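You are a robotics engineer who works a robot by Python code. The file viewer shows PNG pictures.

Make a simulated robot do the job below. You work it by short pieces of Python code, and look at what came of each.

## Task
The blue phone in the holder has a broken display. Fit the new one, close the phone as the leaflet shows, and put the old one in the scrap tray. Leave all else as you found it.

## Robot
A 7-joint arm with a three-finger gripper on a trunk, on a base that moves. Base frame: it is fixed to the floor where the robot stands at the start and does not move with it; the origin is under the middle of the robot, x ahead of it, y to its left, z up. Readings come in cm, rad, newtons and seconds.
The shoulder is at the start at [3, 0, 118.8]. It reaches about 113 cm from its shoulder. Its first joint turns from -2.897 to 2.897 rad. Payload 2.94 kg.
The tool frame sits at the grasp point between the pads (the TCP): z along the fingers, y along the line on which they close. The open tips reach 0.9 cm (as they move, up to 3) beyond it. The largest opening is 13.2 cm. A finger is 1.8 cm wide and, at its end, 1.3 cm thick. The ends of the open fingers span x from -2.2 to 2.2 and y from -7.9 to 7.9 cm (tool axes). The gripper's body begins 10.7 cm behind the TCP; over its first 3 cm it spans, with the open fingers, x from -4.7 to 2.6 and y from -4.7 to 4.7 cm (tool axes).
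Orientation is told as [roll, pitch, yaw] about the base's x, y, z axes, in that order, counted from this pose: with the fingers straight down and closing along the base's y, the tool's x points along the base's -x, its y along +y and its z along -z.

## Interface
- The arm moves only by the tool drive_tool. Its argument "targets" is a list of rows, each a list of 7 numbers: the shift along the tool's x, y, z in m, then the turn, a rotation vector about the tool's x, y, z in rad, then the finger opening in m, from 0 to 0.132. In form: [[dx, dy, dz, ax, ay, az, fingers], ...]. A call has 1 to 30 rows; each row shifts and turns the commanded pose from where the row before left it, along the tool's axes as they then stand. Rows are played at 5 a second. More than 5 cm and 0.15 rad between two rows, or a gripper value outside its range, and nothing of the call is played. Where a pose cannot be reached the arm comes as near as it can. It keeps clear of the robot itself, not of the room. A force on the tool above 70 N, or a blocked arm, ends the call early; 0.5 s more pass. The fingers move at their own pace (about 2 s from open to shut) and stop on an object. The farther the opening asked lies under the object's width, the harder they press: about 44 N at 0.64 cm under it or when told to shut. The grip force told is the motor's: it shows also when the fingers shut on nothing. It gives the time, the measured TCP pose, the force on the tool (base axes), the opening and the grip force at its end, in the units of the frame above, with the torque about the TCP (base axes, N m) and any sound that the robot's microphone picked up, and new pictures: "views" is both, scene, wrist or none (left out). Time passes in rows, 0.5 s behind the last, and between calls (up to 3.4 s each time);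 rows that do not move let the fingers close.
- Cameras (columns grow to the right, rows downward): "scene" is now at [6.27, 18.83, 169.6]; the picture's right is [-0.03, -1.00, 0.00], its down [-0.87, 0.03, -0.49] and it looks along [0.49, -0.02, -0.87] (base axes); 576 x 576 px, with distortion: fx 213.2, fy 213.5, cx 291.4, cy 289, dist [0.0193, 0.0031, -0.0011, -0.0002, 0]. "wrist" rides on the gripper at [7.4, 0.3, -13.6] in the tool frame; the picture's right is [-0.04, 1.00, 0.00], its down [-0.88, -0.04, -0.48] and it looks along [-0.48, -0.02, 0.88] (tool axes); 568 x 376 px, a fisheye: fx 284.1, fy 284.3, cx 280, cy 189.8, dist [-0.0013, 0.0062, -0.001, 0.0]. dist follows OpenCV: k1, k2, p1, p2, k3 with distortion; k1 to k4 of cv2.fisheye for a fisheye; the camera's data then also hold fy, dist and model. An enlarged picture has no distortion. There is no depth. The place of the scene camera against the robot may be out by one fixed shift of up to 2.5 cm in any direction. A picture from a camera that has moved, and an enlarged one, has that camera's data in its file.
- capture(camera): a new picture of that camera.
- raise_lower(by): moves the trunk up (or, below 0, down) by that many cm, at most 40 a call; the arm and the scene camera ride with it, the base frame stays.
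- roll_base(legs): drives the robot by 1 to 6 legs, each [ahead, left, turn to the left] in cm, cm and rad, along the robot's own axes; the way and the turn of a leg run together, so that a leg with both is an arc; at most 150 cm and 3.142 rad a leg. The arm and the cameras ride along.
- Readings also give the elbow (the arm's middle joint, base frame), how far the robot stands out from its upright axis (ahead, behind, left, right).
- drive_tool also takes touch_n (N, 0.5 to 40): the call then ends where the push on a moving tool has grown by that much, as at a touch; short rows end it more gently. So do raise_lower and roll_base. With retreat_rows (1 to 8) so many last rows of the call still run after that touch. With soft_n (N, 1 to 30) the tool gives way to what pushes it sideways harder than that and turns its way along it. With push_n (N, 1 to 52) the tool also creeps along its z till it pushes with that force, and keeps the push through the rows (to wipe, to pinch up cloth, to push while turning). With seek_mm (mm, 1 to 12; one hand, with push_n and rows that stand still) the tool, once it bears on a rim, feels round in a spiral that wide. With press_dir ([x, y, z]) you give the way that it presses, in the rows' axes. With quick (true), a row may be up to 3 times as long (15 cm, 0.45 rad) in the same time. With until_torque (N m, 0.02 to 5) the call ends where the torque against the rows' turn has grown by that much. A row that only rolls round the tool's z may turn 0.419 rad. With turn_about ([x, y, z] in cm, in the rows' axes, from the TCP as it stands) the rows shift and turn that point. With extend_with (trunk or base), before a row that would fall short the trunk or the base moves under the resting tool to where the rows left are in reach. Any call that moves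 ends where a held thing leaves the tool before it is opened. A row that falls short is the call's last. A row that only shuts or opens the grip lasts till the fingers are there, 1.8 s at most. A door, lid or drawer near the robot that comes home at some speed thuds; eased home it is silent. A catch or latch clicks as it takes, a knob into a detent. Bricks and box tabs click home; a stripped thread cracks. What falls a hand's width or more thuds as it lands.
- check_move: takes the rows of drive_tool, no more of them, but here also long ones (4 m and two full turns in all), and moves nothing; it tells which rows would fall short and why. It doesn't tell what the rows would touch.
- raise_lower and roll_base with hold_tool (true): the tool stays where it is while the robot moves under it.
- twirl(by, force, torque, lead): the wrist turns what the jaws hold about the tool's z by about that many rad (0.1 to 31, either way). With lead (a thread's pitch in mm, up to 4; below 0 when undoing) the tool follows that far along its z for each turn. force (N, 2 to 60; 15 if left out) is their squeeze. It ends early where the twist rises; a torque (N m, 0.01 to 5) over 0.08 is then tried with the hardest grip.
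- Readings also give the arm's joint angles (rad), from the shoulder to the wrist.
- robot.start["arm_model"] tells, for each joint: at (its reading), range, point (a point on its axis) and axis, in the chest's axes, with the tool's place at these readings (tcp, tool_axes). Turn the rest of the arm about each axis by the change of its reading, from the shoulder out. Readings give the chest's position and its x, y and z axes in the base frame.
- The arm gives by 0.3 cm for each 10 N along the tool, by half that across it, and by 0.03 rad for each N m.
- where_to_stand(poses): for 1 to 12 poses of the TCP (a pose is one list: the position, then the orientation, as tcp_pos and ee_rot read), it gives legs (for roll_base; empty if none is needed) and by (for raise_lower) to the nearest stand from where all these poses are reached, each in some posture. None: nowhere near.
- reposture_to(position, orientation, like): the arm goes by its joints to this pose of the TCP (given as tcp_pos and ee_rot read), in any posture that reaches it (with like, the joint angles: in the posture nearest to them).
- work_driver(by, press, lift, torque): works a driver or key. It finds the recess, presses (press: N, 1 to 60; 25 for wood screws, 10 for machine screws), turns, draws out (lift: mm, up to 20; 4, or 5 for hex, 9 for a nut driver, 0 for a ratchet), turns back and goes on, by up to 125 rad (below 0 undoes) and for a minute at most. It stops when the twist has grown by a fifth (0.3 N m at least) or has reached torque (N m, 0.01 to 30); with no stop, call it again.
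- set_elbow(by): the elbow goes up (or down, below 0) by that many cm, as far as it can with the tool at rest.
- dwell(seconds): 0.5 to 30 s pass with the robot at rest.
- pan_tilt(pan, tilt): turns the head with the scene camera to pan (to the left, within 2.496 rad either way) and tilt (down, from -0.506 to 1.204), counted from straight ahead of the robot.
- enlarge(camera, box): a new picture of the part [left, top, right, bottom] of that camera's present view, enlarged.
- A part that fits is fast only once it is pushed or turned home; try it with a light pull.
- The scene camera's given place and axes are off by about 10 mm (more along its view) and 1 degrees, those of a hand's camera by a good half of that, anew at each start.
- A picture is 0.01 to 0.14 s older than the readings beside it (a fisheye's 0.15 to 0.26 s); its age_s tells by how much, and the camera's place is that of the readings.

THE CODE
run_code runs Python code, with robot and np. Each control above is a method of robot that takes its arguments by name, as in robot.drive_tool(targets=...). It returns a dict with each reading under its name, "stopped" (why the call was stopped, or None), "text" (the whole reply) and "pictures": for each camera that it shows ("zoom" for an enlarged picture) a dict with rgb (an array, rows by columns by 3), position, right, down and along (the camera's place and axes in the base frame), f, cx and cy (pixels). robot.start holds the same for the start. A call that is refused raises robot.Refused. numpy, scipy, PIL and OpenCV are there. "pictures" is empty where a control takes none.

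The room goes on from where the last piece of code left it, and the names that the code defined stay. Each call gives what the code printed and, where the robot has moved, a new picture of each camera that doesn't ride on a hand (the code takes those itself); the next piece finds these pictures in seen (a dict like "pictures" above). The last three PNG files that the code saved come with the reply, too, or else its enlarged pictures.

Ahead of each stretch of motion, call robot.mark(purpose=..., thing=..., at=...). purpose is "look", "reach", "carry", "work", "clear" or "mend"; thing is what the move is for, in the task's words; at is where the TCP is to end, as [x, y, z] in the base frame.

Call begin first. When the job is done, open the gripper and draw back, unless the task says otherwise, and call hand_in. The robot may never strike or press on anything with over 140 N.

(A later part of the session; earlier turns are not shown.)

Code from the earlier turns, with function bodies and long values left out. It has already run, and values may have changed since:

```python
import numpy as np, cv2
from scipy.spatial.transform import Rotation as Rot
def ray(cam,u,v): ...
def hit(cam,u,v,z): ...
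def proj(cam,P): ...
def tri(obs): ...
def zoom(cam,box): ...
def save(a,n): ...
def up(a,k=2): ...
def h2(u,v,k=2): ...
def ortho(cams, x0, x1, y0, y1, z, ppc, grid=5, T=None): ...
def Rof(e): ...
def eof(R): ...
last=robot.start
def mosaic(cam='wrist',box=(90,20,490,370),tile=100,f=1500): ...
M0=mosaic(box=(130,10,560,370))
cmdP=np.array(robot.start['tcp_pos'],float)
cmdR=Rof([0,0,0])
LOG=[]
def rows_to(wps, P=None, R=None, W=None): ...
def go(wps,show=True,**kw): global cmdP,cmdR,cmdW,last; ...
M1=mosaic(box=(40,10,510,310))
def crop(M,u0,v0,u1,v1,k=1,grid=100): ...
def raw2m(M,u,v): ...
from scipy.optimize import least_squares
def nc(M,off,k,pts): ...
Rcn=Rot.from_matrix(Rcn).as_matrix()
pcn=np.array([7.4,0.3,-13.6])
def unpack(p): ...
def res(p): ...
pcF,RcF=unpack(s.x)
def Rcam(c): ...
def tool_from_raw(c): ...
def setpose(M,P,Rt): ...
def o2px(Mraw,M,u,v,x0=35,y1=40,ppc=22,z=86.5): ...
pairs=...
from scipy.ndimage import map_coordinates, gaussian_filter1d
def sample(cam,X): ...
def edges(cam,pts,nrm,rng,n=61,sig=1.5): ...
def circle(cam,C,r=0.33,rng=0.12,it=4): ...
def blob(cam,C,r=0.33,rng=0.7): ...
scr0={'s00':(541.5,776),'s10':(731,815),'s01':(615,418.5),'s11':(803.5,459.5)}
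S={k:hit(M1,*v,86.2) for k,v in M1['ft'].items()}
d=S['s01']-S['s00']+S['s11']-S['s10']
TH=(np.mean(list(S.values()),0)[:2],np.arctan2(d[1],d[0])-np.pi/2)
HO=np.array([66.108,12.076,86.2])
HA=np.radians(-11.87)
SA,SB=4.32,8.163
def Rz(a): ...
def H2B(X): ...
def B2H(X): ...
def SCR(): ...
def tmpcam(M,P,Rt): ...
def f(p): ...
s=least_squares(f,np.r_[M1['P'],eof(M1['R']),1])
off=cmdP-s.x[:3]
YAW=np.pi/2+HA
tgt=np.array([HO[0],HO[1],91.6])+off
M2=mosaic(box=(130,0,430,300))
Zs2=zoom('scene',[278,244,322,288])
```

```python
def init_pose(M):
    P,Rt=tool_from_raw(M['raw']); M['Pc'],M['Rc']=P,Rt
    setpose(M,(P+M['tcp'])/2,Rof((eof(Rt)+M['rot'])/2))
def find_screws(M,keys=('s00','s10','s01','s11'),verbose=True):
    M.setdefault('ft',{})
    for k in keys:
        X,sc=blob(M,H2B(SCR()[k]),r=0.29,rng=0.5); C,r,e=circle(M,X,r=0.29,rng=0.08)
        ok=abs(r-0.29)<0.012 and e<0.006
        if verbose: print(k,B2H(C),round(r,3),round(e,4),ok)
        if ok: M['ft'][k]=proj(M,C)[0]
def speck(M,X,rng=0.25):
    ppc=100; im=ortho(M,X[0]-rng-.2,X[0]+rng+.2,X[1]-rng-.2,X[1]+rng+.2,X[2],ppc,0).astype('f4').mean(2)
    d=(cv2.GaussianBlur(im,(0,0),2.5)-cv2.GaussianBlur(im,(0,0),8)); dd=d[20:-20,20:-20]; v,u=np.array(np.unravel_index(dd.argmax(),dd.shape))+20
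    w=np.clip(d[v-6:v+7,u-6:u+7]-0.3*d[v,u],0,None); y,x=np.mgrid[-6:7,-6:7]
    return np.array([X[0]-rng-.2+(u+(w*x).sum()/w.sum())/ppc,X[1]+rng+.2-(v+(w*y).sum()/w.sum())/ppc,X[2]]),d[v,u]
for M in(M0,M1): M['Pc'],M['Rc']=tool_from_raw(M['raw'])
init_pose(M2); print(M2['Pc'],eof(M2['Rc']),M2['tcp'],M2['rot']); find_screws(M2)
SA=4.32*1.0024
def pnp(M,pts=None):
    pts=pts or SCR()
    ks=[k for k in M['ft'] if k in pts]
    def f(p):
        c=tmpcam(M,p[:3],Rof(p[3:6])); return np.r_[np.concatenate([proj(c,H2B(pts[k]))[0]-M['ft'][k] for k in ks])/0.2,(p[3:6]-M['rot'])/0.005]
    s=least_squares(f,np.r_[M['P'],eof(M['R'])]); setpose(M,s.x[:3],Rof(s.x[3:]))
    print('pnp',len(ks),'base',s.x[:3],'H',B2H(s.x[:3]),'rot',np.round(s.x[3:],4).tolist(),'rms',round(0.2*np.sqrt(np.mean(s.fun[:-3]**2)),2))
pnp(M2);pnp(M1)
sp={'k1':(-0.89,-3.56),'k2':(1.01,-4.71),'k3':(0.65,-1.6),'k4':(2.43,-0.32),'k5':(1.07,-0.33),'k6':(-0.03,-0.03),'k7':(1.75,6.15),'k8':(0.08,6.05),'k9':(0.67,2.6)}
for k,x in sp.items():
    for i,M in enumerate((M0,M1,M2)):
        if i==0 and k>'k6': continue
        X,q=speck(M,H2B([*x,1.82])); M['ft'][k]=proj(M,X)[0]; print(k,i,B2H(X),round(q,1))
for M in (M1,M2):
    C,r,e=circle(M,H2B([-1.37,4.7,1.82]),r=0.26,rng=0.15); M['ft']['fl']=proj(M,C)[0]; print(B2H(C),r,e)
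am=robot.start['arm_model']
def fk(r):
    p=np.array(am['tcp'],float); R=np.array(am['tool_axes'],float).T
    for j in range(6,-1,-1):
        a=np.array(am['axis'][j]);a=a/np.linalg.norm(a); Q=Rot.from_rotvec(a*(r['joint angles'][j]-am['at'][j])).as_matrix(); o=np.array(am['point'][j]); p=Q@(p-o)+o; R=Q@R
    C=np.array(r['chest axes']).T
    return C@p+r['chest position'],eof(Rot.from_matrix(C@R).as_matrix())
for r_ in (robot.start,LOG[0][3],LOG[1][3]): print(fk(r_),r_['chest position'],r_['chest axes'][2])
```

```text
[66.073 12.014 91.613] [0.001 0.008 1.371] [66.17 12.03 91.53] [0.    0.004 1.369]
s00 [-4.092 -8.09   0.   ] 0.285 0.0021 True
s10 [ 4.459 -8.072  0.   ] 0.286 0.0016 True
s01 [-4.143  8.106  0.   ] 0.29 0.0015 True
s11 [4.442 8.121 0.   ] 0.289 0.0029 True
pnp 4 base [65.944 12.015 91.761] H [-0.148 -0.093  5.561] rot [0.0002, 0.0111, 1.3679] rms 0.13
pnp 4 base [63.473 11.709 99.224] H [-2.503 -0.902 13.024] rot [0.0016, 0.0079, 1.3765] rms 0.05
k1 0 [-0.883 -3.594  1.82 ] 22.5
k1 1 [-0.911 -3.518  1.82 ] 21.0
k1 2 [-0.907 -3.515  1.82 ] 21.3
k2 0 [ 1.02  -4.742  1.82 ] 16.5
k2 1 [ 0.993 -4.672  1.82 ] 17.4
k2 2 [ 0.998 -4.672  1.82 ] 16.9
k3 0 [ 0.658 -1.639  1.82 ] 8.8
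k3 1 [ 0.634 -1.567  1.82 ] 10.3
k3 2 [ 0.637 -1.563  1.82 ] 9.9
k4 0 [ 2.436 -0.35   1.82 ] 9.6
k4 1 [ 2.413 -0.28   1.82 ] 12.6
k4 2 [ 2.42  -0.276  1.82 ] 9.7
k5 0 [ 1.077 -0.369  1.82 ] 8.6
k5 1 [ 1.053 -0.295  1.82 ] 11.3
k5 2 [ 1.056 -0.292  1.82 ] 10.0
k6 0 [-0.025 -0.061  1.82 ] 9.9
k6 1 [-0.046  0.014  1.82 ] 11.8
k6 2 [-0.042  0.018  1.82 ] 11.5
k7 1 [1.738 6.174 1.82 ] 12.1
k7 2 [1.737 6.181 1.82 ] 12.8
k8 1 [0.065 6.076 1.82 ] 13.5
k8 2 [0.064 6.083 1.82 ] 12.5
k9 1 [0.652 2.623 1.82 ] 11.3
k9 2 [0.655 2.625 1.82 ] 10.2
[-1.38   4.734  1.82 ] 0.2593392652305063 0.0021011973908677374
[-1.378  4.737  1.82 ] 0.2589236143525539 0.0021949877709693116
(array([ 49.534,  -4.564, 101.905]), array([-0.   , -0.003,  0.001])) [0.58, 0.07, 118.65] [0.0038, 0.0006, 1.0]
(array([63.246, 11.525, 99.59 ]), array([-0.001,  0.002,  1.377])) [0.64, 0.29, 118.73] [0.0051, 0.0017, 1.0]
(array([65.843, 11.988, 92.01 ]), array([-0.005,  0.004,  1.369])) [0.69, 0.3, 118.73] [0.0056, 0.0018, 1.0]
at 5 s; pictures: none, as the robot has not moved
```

```python
M0['r'],M1['r'],M2['r']=robot.start,LOG[0][3],LOG[1][3]
VIEWS=[M0,M1,M2]
ks=[k for k in M1['ft'] if k[0]!='s']
def ba(VIEWS):
    def f(p):
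        ho=p[:3];ha,sa,sb,hc=p[3:7]; fo=p[7:13]; he=p[13:19]; q=p[19:19+2*len(ks)].reshape(-1,2); vs=p[19+2*len(ks):].reshape(-1,6)
        pts={'s00':(-sa,-sb,0),'s10':(sa,-sb,0),'s01':(-sa,sb,0),'s11':(sa,sb,0)}; pts.update({k:(*q[i],hc) for i,k in enumerate(ks)})
        out=[he[:3]/0.03,he[3:]/0.002]
        for M,v in zip(VIEWS,vs):
            Rt=Rof(v[3:]); c=tmpcam(M,v[:3]+Rt@he[:3],Rt@Rot.from_rotvec(he[3:]).as_matrix()); kk=[k for k in M['ft'] if k in pts]
            out.append(((proj(c,np.array([pts[k] for k in kk])@Rz(ha).T+ho)-np.array([M['ft'][k] for k in kk]))/0.3).ravel())
            a,b=M.setdefault('fk',fk(M['r']))
            out+=[(v[:3]-M['tcp'])/0.1,(v[3:]-M['rot'])/0.003,(v[:3]-M['Pc'])/0.08,(v[3:]-eof(M['Rc']))/0.003,(v[:3]-a-fo[:3])/0.07,(v[3:]-b-fo[3:])/0.003]
        return np.concatenate(out)
    p0=np.r_[HO,HA,SA,SB,1.82,np.zeros(12),np.concatenate([B2H(hit(M1,*M1['ft'][k],HO[2]+1.82))[:2] for k in ks]),np.concatenate([np.r_[M['P'],eof(M['R'])] for M in VIEWS])]
    s=least_squares(f,p0); sd=np.sqrt(np.diag(np.linalg.inv(s.jac.T@s.jac)))
    print('HO,HA,SA,SB,hc',np.round(s.x[:7],4).tolist(),'sd',sd[:7],'he',np.round(s.x[13:19],4).tolist(),'chi2',2*s.cost,len(s.fun)-len(p0))
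    return s
sB=ba(VIEWS); print(sB.x[19+2*len(ks):].reshape(-1,6))
Zs2b=zoom('scene',[292,258,312,278]); save(up(Zs2b),'a.png')
save(crop(M2,1400,1000,2000,1600,2,50),'b.png'); save(crop(M2,380,1130,880,1630,2,50),'c.png')
```

```text
HO,HA,SA,SB,hc [66.2778, 12.13, 85.8705, -0.2049, 4.3741, 8.2538, 1.8417] sd [0.055 0.053 0.085 0.002 0.013 0.025 0.014] he [0.0092, -0.0015, 0.0001, -0.0002, 0.0026, -0.0009] chi2 28.668741017837096 75
[[ 49.819  -4.439 101.588   0.002   0.001   0.001]
 [ 63.61   11.659  99.173   0.003   0.004   1.378]
 [ 66.094  11.99   91.623   0.      0.007   1.369]]
at 5 s; pictures: a.png, b.png, c.png
```

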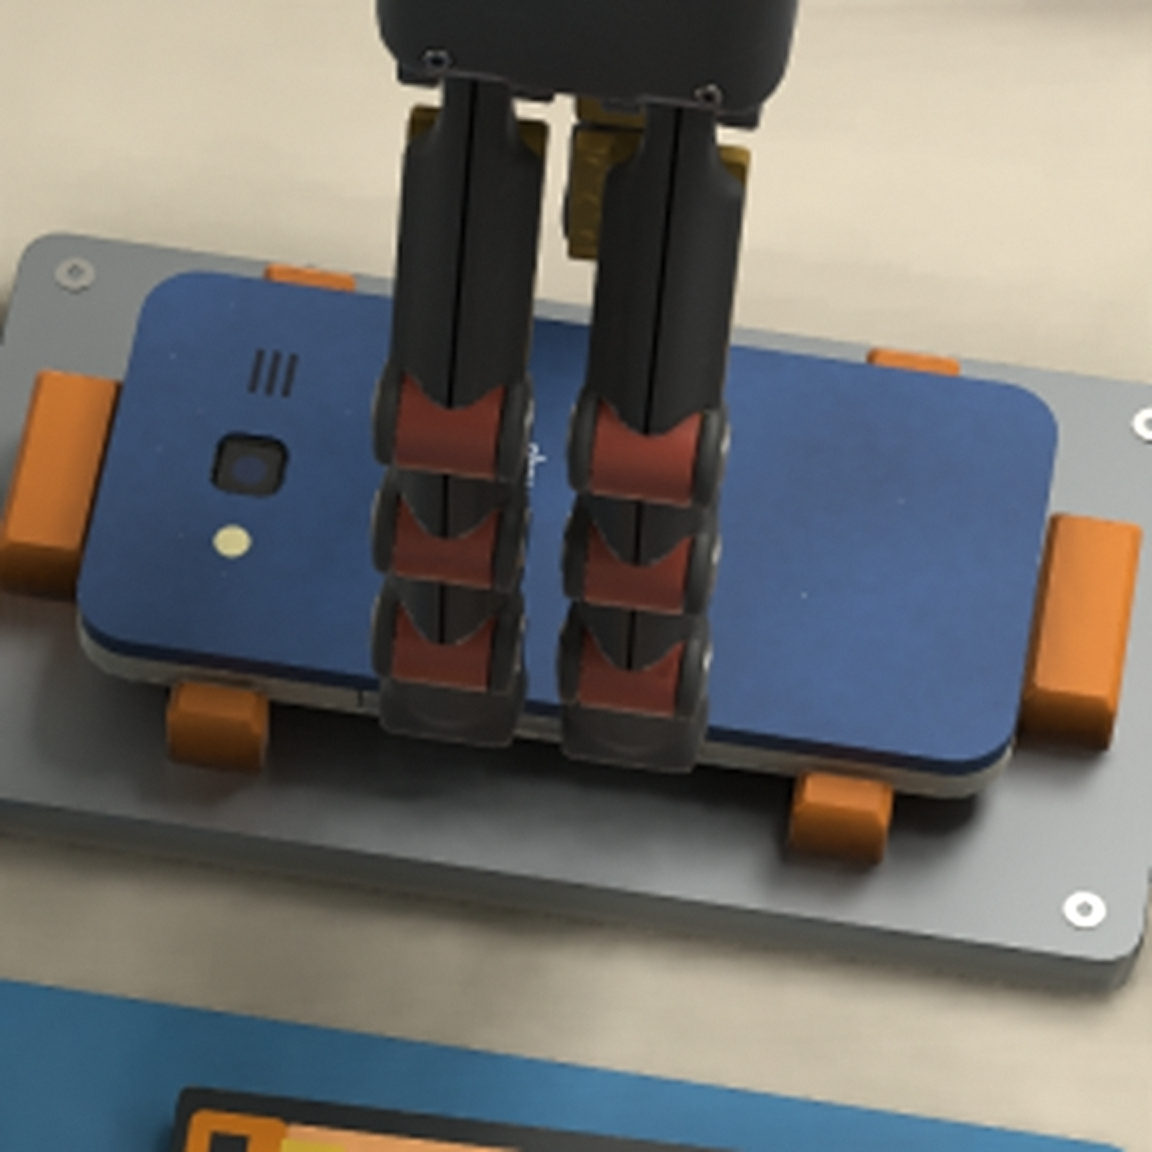

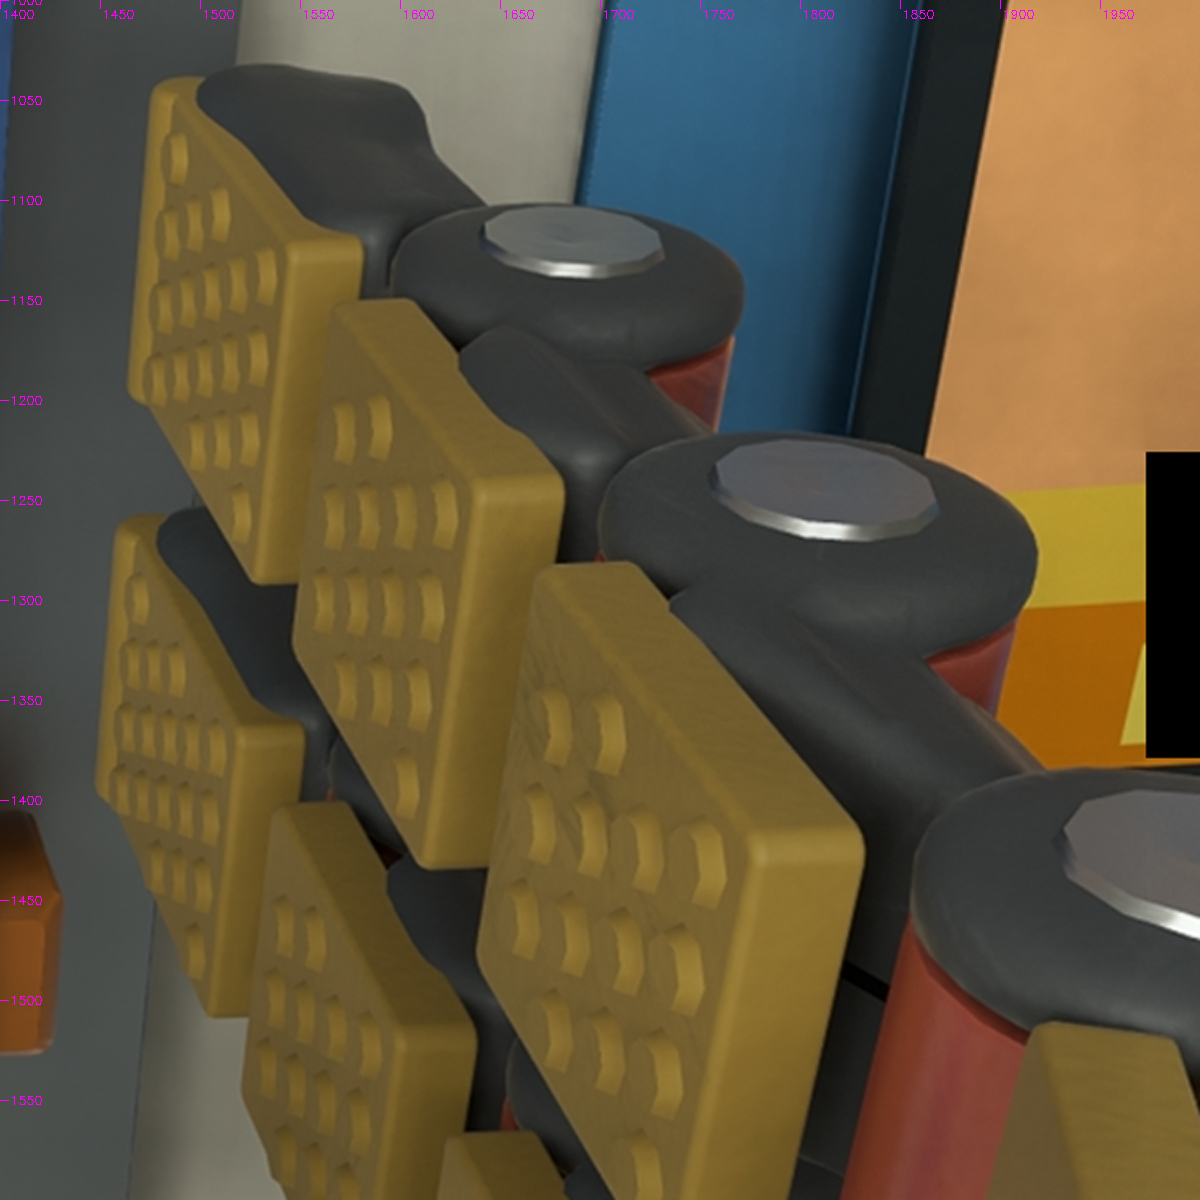

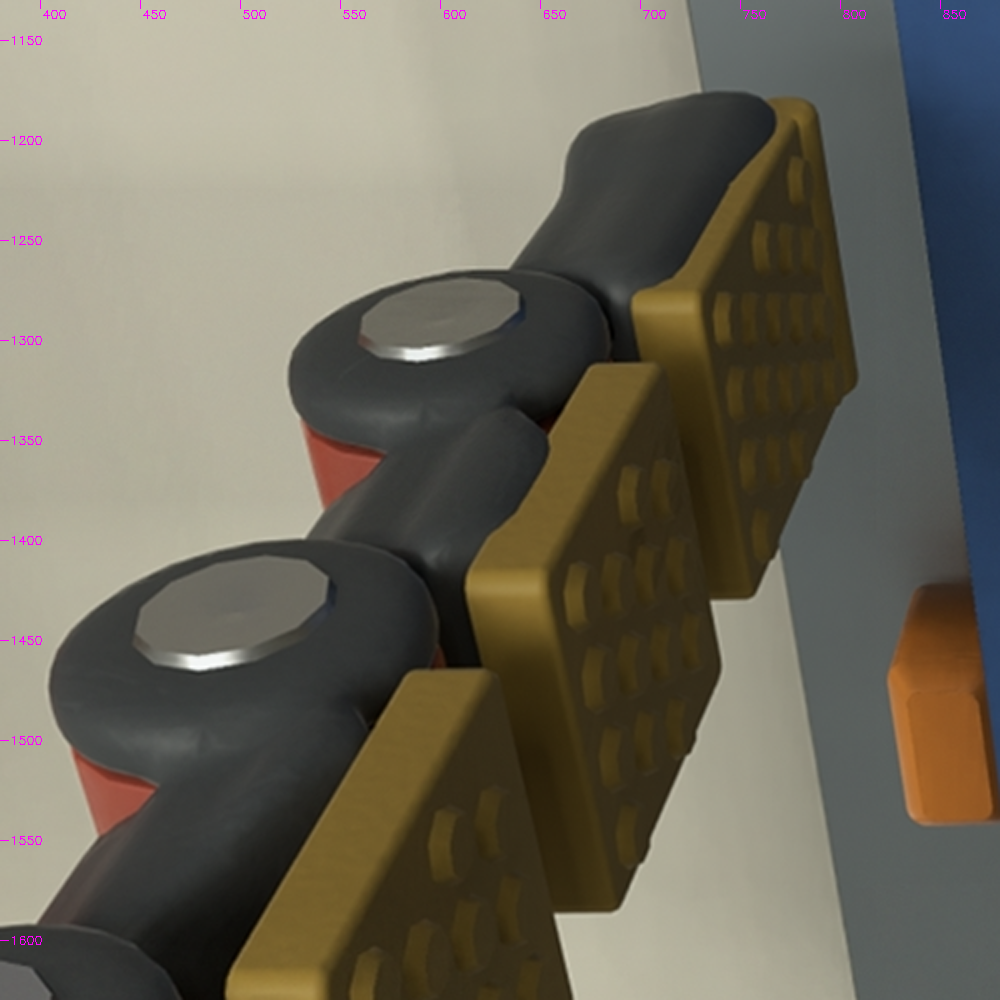

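```python
HO=sB.x[:3].copy();HA,SA,SB,HC=sB.x[3:7]; KP={k:np.r_[sB.x[19+2*i:21+2*i],HC] for i,k in enumerate(ks)}
for M in (M0,M1,M2): pnp(M,{**SCR(),**KP})
def tray_(n): d=RcF@np.array([n[0],n[1],1.]); return d
def tx(n,x): d=tray_(n); return pcF+d*(x-pcF[0])/d[0]
a=nc(M2,(1400,1000),2,[(571,235),(824,482),(153,79),(127,396),(118,516),(94,786)]); t=nc(M2,(380,1130),2,[(440,312),(232,605),(812,98),(859,385)])
for d in (1.0,1.05,1.1): print(d,tx(a[0],1.3+d),tx(t[0],d),tx(a[1],1.3+d),tx(t[1],d))
print('tips',tx(a[2],2.195),tx(a[3],.405),tx(a[4],-.405),tx(a[5],-2.195),tx(t[2],.895),tx(t[3],-.895))
def fit_scene(Z,guess):
    c=dict(Z); Rc0=Rcam(Z); pts={**SCR(),**KP}
    def mk(p):
        c['position']=Z['position']+p[:3]; c['right'],c['down'],c['along']=(Rot.from_rotvec(p[3:]).as_matrix()@Rc0).T; return c
    g=dict(guess)
    for it in range(3):
        s=least_squares(lambda p:np.r_[np.concatenate([proj(mk(p),H2B(pts[k]))[0]-v for k,v in g.items()])/0.2,p[:3]/1.2,p[3:]/0.017],np.zeros(6)); mk(s.x)
        if it<2:
            for k in g:
                C,r,e=circle(c,H2B(pts[k]),r=0.28,rng=0.12); g[k]=proj(c,C)[0]
    print(s.x,s.fun[:-6]*.2); return c
Cs2=fit_scene(Zs2,{'s00':h2(1034,893),'s10':h2(1088,506),'s01':h2(141,762),'s11':h2(230,386),'fl':h2(355,600)})
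im=up(Cs2,4).copy()
J1=tx(a[0],2.36);J2=tx(a[1],2.36)
for J in(J1,J2):
  for x in (2.36,-2.36):
    th=np.linspace(0,6.28,24); X=np.c_[x+0*th,J[1]+.37*np.cos(th),J[2]+.37*np.sin(th)]
    for u,v in proj(Cs2,X@M2['R'].T+M2['P']): cv2.circle(im,(int(u*4+2),int(v*4+2)),1,(0,255,0),-1)
  for x in (1.3,-1.3,0.5,-0.5):
    X=np.c_[x+0*th,J[1]+.75*np.cos(th),J[2]+.75*np.sin(th)]
    for u,v in proj(Cs2,X@M2['R'].T+M2['P']): cv2.circle(im,(int(u*4+2),int(v*4+2)),1,(255,255,0),-1)
save(up(im[1050:1650,880:1560],2),'a.png')
```

```text
pnp 8 base [ 49.81   -4.434 101.637] H [-12.753 -19.568  15.766] rot [0.0009, 0.0047, 0.002] rms 0.07
pnp 14 base [63.61  11.651 99.173] H [-2.515 -1.011 13.302] rot [0.0027, 0.0065, 1.3791] rms 0.09
pnp 14 base [66.093 11.981 91.624] H [-0.15  -0.184  5.753] rot [0.0003, 0.0098, 1.3701] rms 0.07
1.0 [2.3   5.061 0.025] [ 1.    -5.086  0.062] [ 2.3    5.143 -2.559] [ 1.    -5.154 -2.546]
1.05 [ 2.35   5.012 -0.102] [ 1.05  -5.045 -0.038] [ 2.35   5.093 -2.659] [ 1.05  -5.112 -2.627]
1.1 [ 2.4    4.963 -0.228] [ 1.1   -5.004 -0.139] [ 2.4    5.044 -2.76 ] [ 1.1   -5.071 -2.707]
tips [2.195 3.784 2.762] [0.405 3.756 2.665] [-0.405  3.79   2.797] [-2.195  3.766  2.76 ] [ 0.895 -3.818  2.807] [-0.895 -3.785  2.712]
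[-0.049 -0.77   2.294  0.008  0.002  0.004] [-0.069 -0.005  0.094  0.032  0.087  0.021 -0.126  0.024  0.013 -0.071]
at 5 s; pictures: a.png
```

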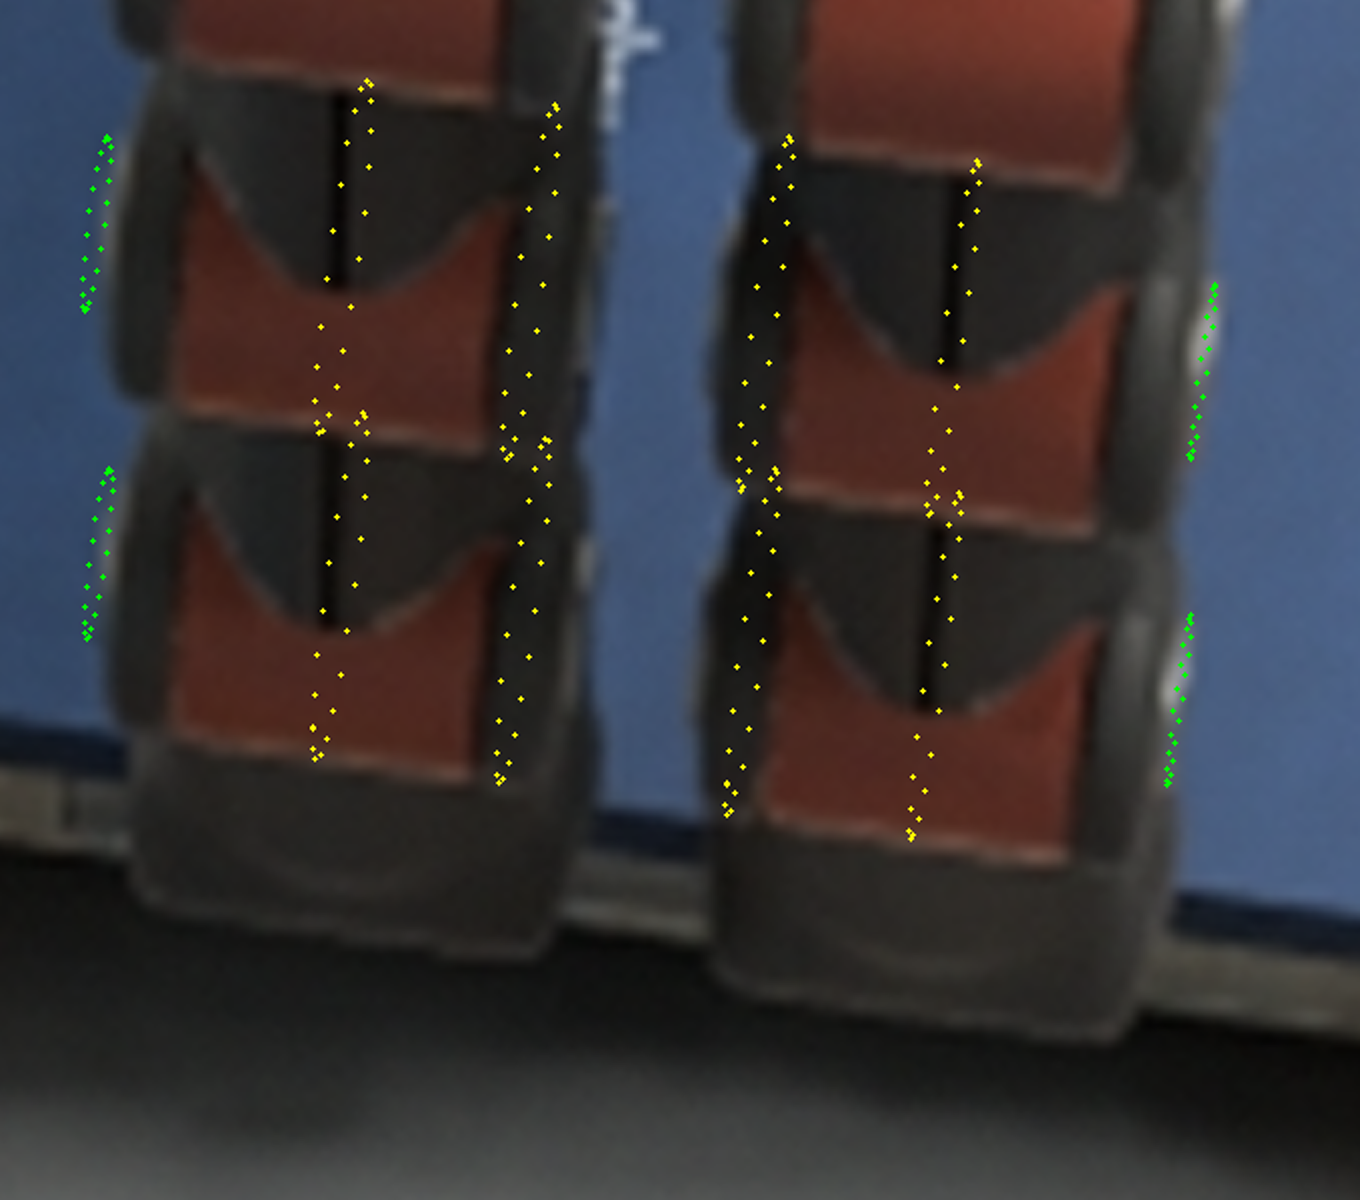

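```python
def tipz(w): return 3.0-(5.9-np.sqrt(5.9**2-(w/2-2.09)**2))
YAW=np.pi/2+HA
RL=Rof([0,0.001,YAW])   # level tool over the holder (in vision terms)
def look(box=(130,0,430,300),keys=('s00','s10','s01','s11'),verbose=False):
    M=mosaic(box=box); M['r']=last; M['cmdP'],M['cmdR']=cmdP.copy(),cmdR.copy(); init_pose(M)
    if keys:
        find_screws(M,keys,verbose)
        if len(M['ft'])>=2:
            pnp(M); M['ft']={}; find_screws(M,keys,verbose); pnp(M)
            if len(M['ft'])>=3: VIEWS.append(M)
    return M
M2['cmdP'],M2['cmdR']=cmdP.copy(),cmdR.copy()
def aim(M,XH,R=None):
    # command pose that brings the tool to XH (holder frame) given the offsets seen in view M
    R=RL if R is None else R
    return H2B(XH)+M['cmdP']-M['P'], M['cmdR']@M['R'].T@R
def small(M,k=.55): return cv2.resize(M['rgb'],None,fx=k,fy=k,interpolation=cv2.INTER_AREA)
p,R=aim(M2,[0,0,HC-0.28+tipz(6.7)])
r=go([(p,R,7.6,0.5)],touch_n=6)
M3=look()
save(small(M3),'a.png'); Zs=zoom('scene',[278,244,322,288]); save(up(Zs),'b.png')
```

```text
cmd [66.419 12.014 90.047] [-0.    -0.009  1.359] 7.6 | stopped None
t: 6.3 tcp_pos: [66.49, 12.07, 90.26] ee_rot: [0.002, -0.001, 1.359] wrist_force: [-0.1, -0.6, 1.0] torque: [-0.02, 0.0, 0.01] gripper_width: 7.55 gripper_force: 0.0
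pnp 4 base [66.238 12.083 90.533] H [-0.029 -0.055  4.662] rot [0.0031, 0.003, 1.3614] rms 0.01
pnp 4 base [66.238 12.083 90.533] H [-0.029 -0.055  4.662] rot [0.0031, 0.003, 1.3614] rms 0.01
at 6 s; pictures: scene, a.png, b.png
```

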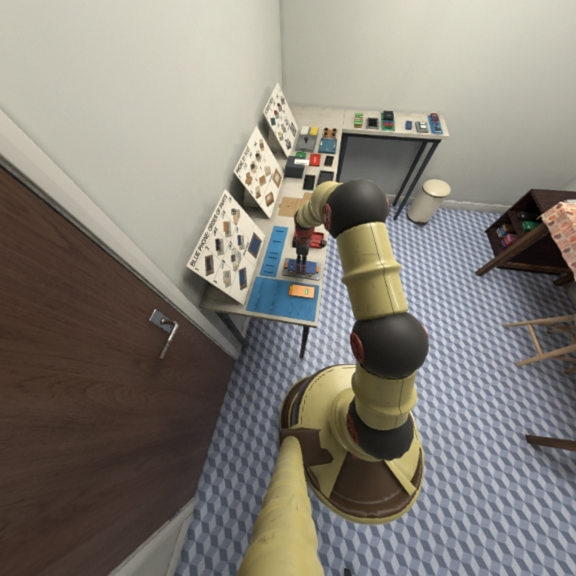

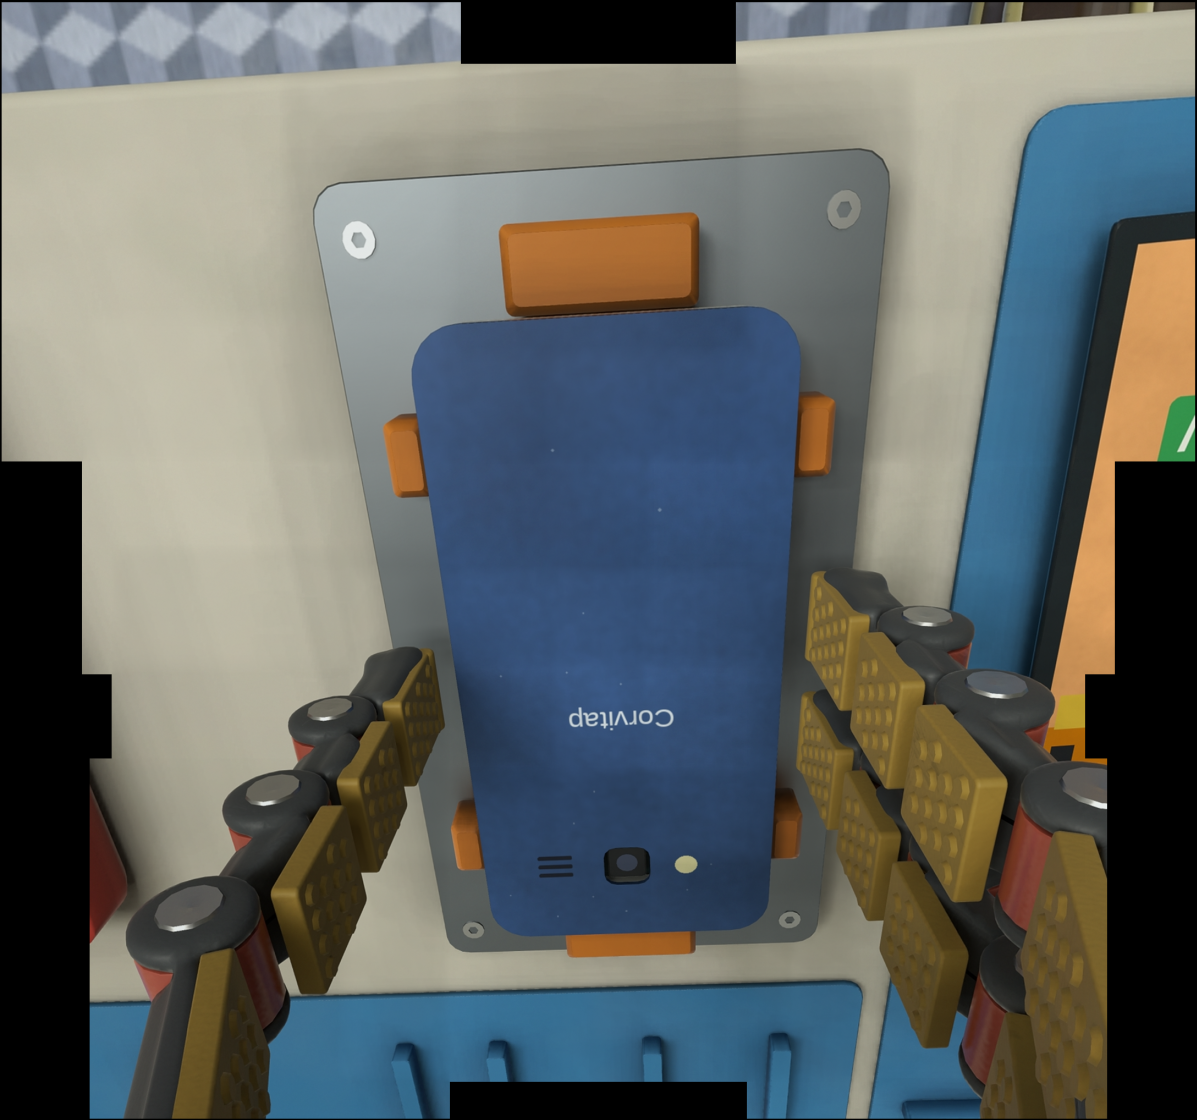

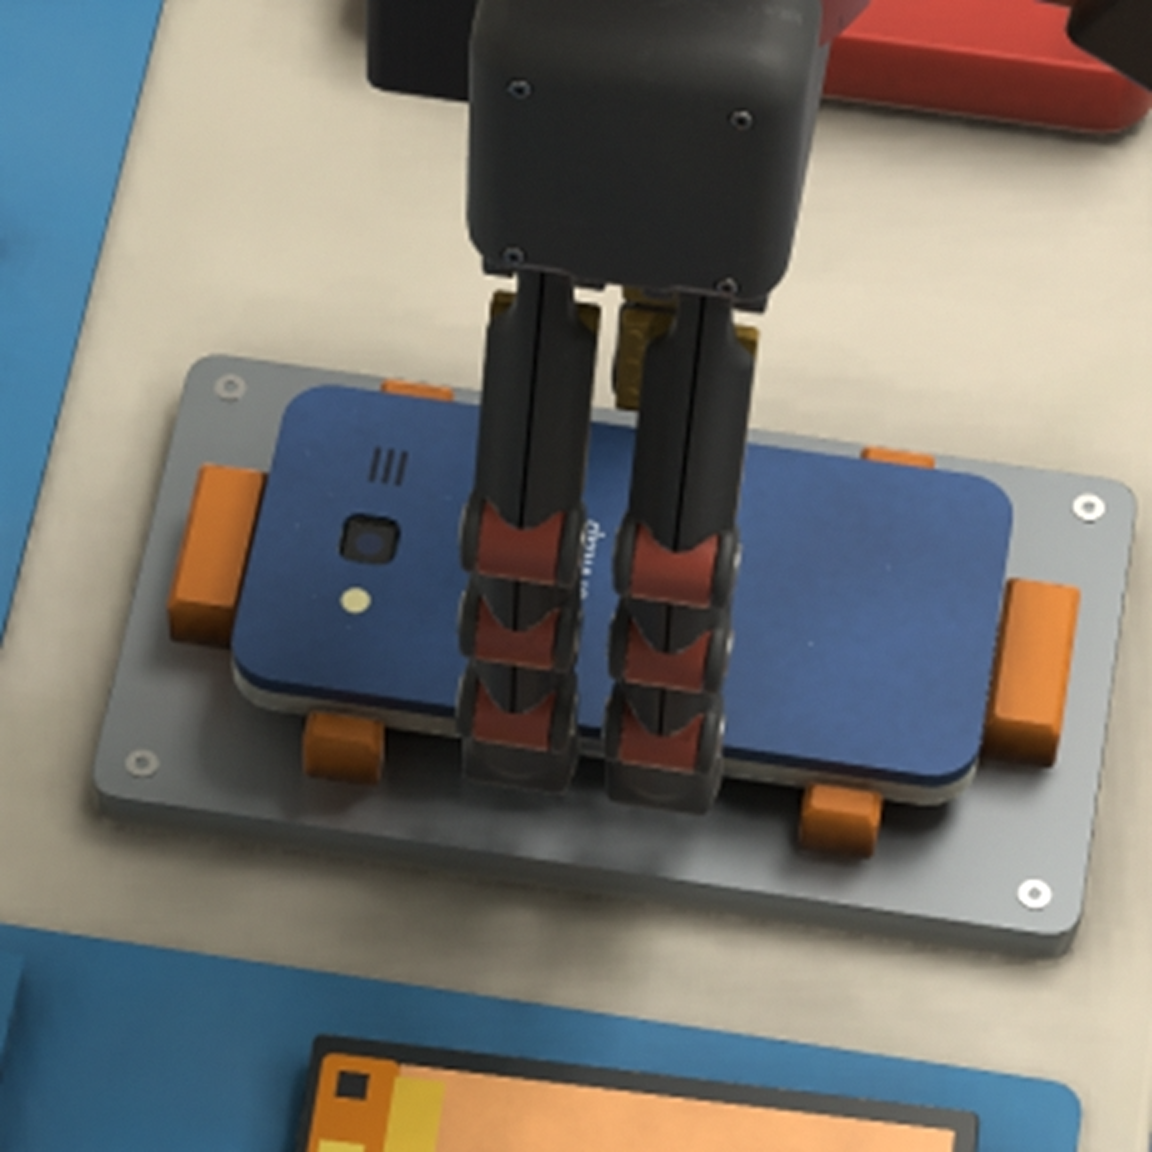

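```python
p,R=aim(M3,[0,0,HC-0.28+tipz(6.7)])
r=go([(p,R,7.1,0.5,2)])
M4=look()
for M in (M2,M3,M4): print(M['r']['joint angles'],fk(M['r']),M['Pc'])
```

```text
cmd [66.458 12.061 89.81 ] [-0.003 -0.011  1.364] 7.1 | stopped None
t: 7.0 tcp_pos: [66.47, 12.12, 90.27] ee_rot: [-0.005, -0.01, 1.368] wrist_force: [0.0, 0.3, 1.0] torque: [0.02, 0.0, 0.01] gripper_width: 7.05 gripper_force: 0.1
pnp 4 base [66.256 12.131 90.236] H [-0.021 -0.003  4.365] rot [0.0053, -0.0049, 1.3609] rms 0.03
pnp 4 base [66.256 12.131 90.236] H [-0.021 -0.003  4.365] rot [0.0054, -0.0049, 1.3609] rms 0.03
[-0.188, 0.559, 0.426, 1.419, -0.007, 0.733, -1.176] (array([65.843, 11.988, 92.01 ]), array([-0.005,  0.004,  1.369])) [66.073 12.014 91.613]
[-0.185, 0.579, 0.431, 1.408, 0.005, 0.717, -1.178] (array([66.254, 12.012, 90.646]), array([-0.003, -0.004,  1.359])) [66.343 12.207 90.317]
[-0.185, 0.579, 0.435, 1.408, 0.014, 0.705, -1.194] (array([66.366, 12.197, 90.435]), array([-0.009, -0.012,  1.369])) [66.398 12.17  90.149]
at 7 s; pictures: scene, 156_zoom.png, 157_zoom.png, 158_zoom.png
```

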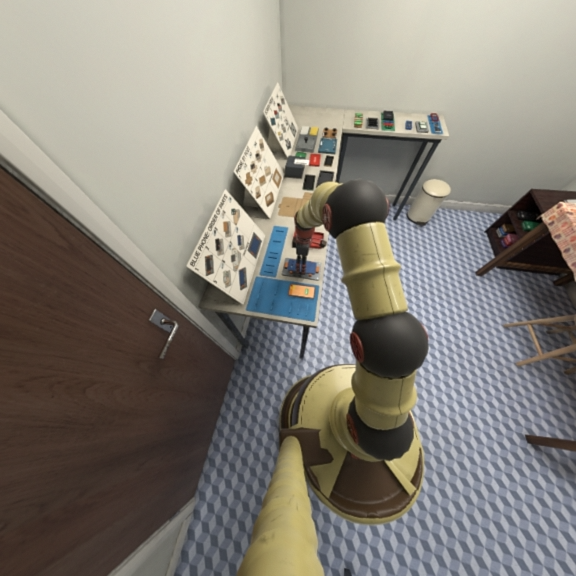

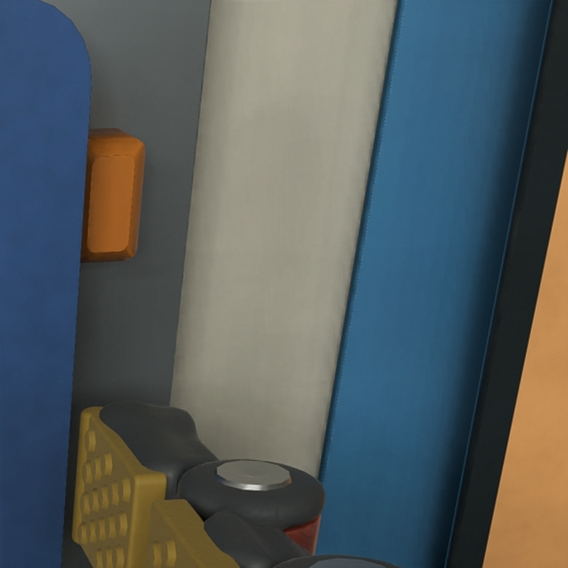

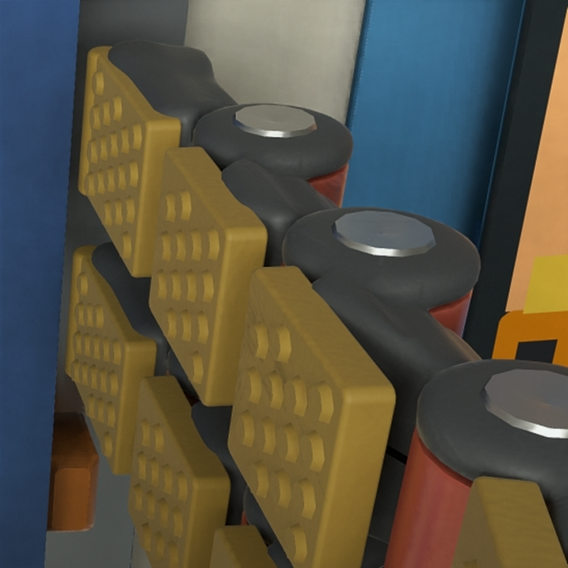

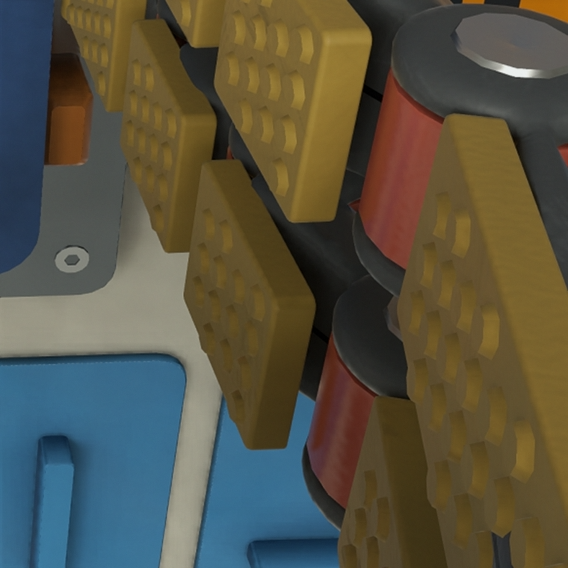

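```python
M4b=look(); print(M4b['Pc'],M4b['raw']['age_s'],M4['raw']['age_s'])
print(robot.capture(camera='wrist')['text'])
save(small(M4b),'a.png')
```

```text
pnp 4 base [66.256 12.131 90.235] H [-0.021 -0.003  4.365] rot [0.0054, -0.0049, 1.3609] rms 0.03
pnp 4 base [66.256 12.131 90.235] H [-0.021 -0.003  4.365] rot [0.0053, -0.0049, 1.3609] rms 0.03
[66.398 12.17  90.149] 0.188 0.188
taken
at 7 s; pictures: a.png
```

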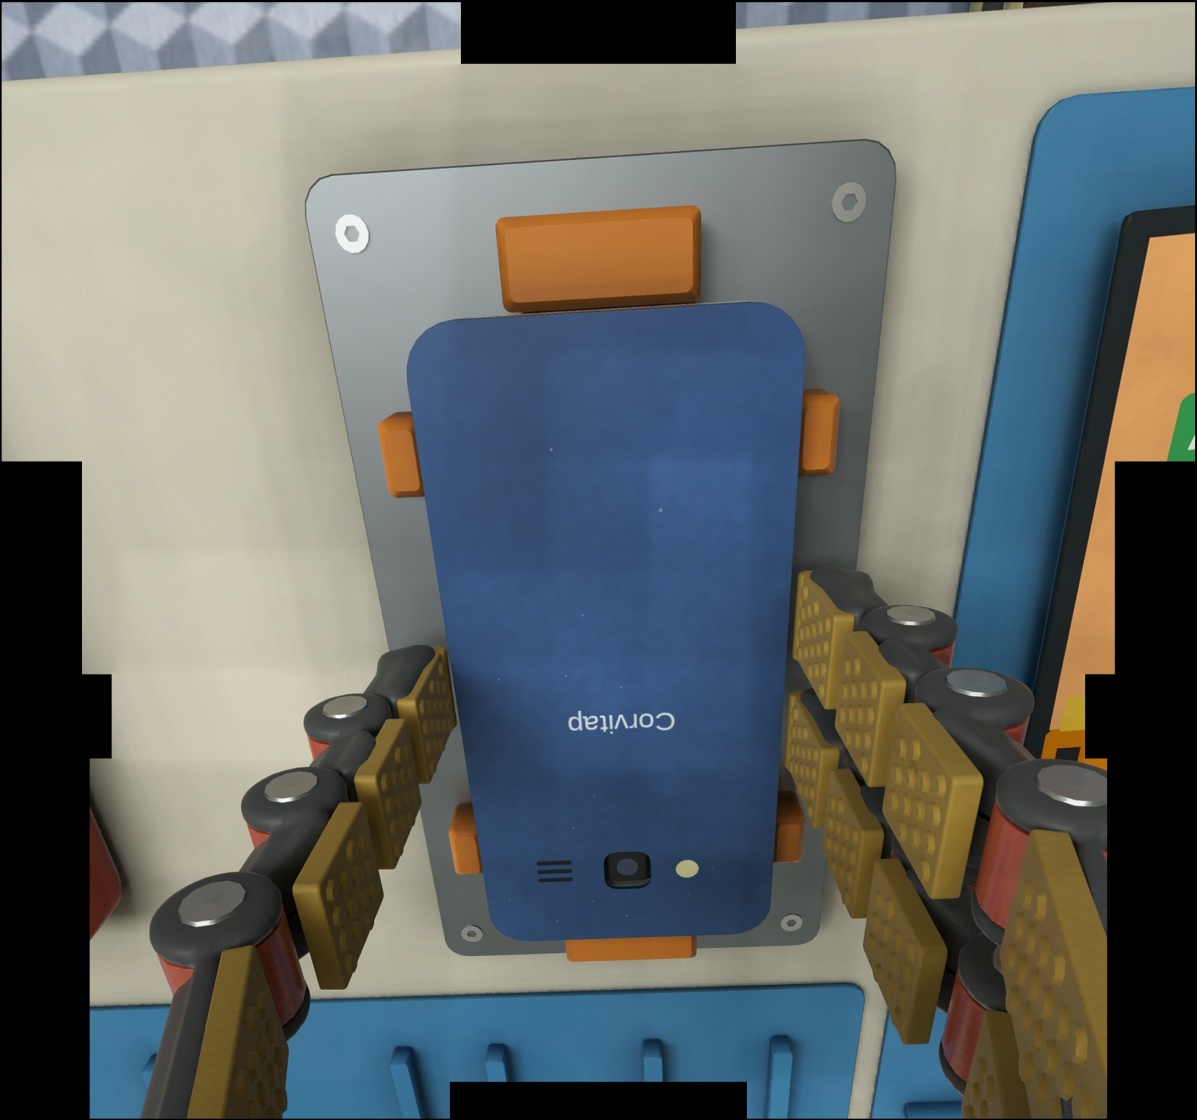

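```python
VIEWS.pop()
r=go([(cmdP+[0,0,0.05],None,6.3,0.5,1),(None,None,None,1,3)])
M5=look(); print(M5['r']['joint angles'],fk(M5['r']),M5['Pc'])
save(small(M5),'a.png'); Zs=zoom('scene',[278,244,322,288]); save(up(Zs),'b.png')
```

```text
cmd [66.458 12.061 89.86 ] [-0.003 -0.011  1.364] 6.3 | stopped None
t: 8.6 tcp_pos: [66.38, 12.11, 90.04] ee_rot: [0.002, -0.01, 1.366] wrist_force: [-3.3, 1.2, 0.5] mean force: [-3.06, 0.45, 0.1] torque: [0.04, 0.05, -0.02] gripper_width: 6.74 gripper_force: 25.1 heard: pop
pnp 4 base [66.288 12.161 90.129] H [0.003 0.032 4.258] rot [0.0028, -0.0029, 1.3691] rms 0.02
pnp 4 base [66.288 12.161 90.129] H [0.003 0.033 4.258] rot [0.0028, -0.0029, 1.3691] rms 0.02
[-0.185, 0.585, 0.433, 1.405, 0.014, 0.712, -1.194] (array([66.036, 12.19 , 90.313]), array([-0.002, -0.009,  1.369])) [66.409 12.167 89.986]
at 9 s; pictures: scene, a.png, b.png
```

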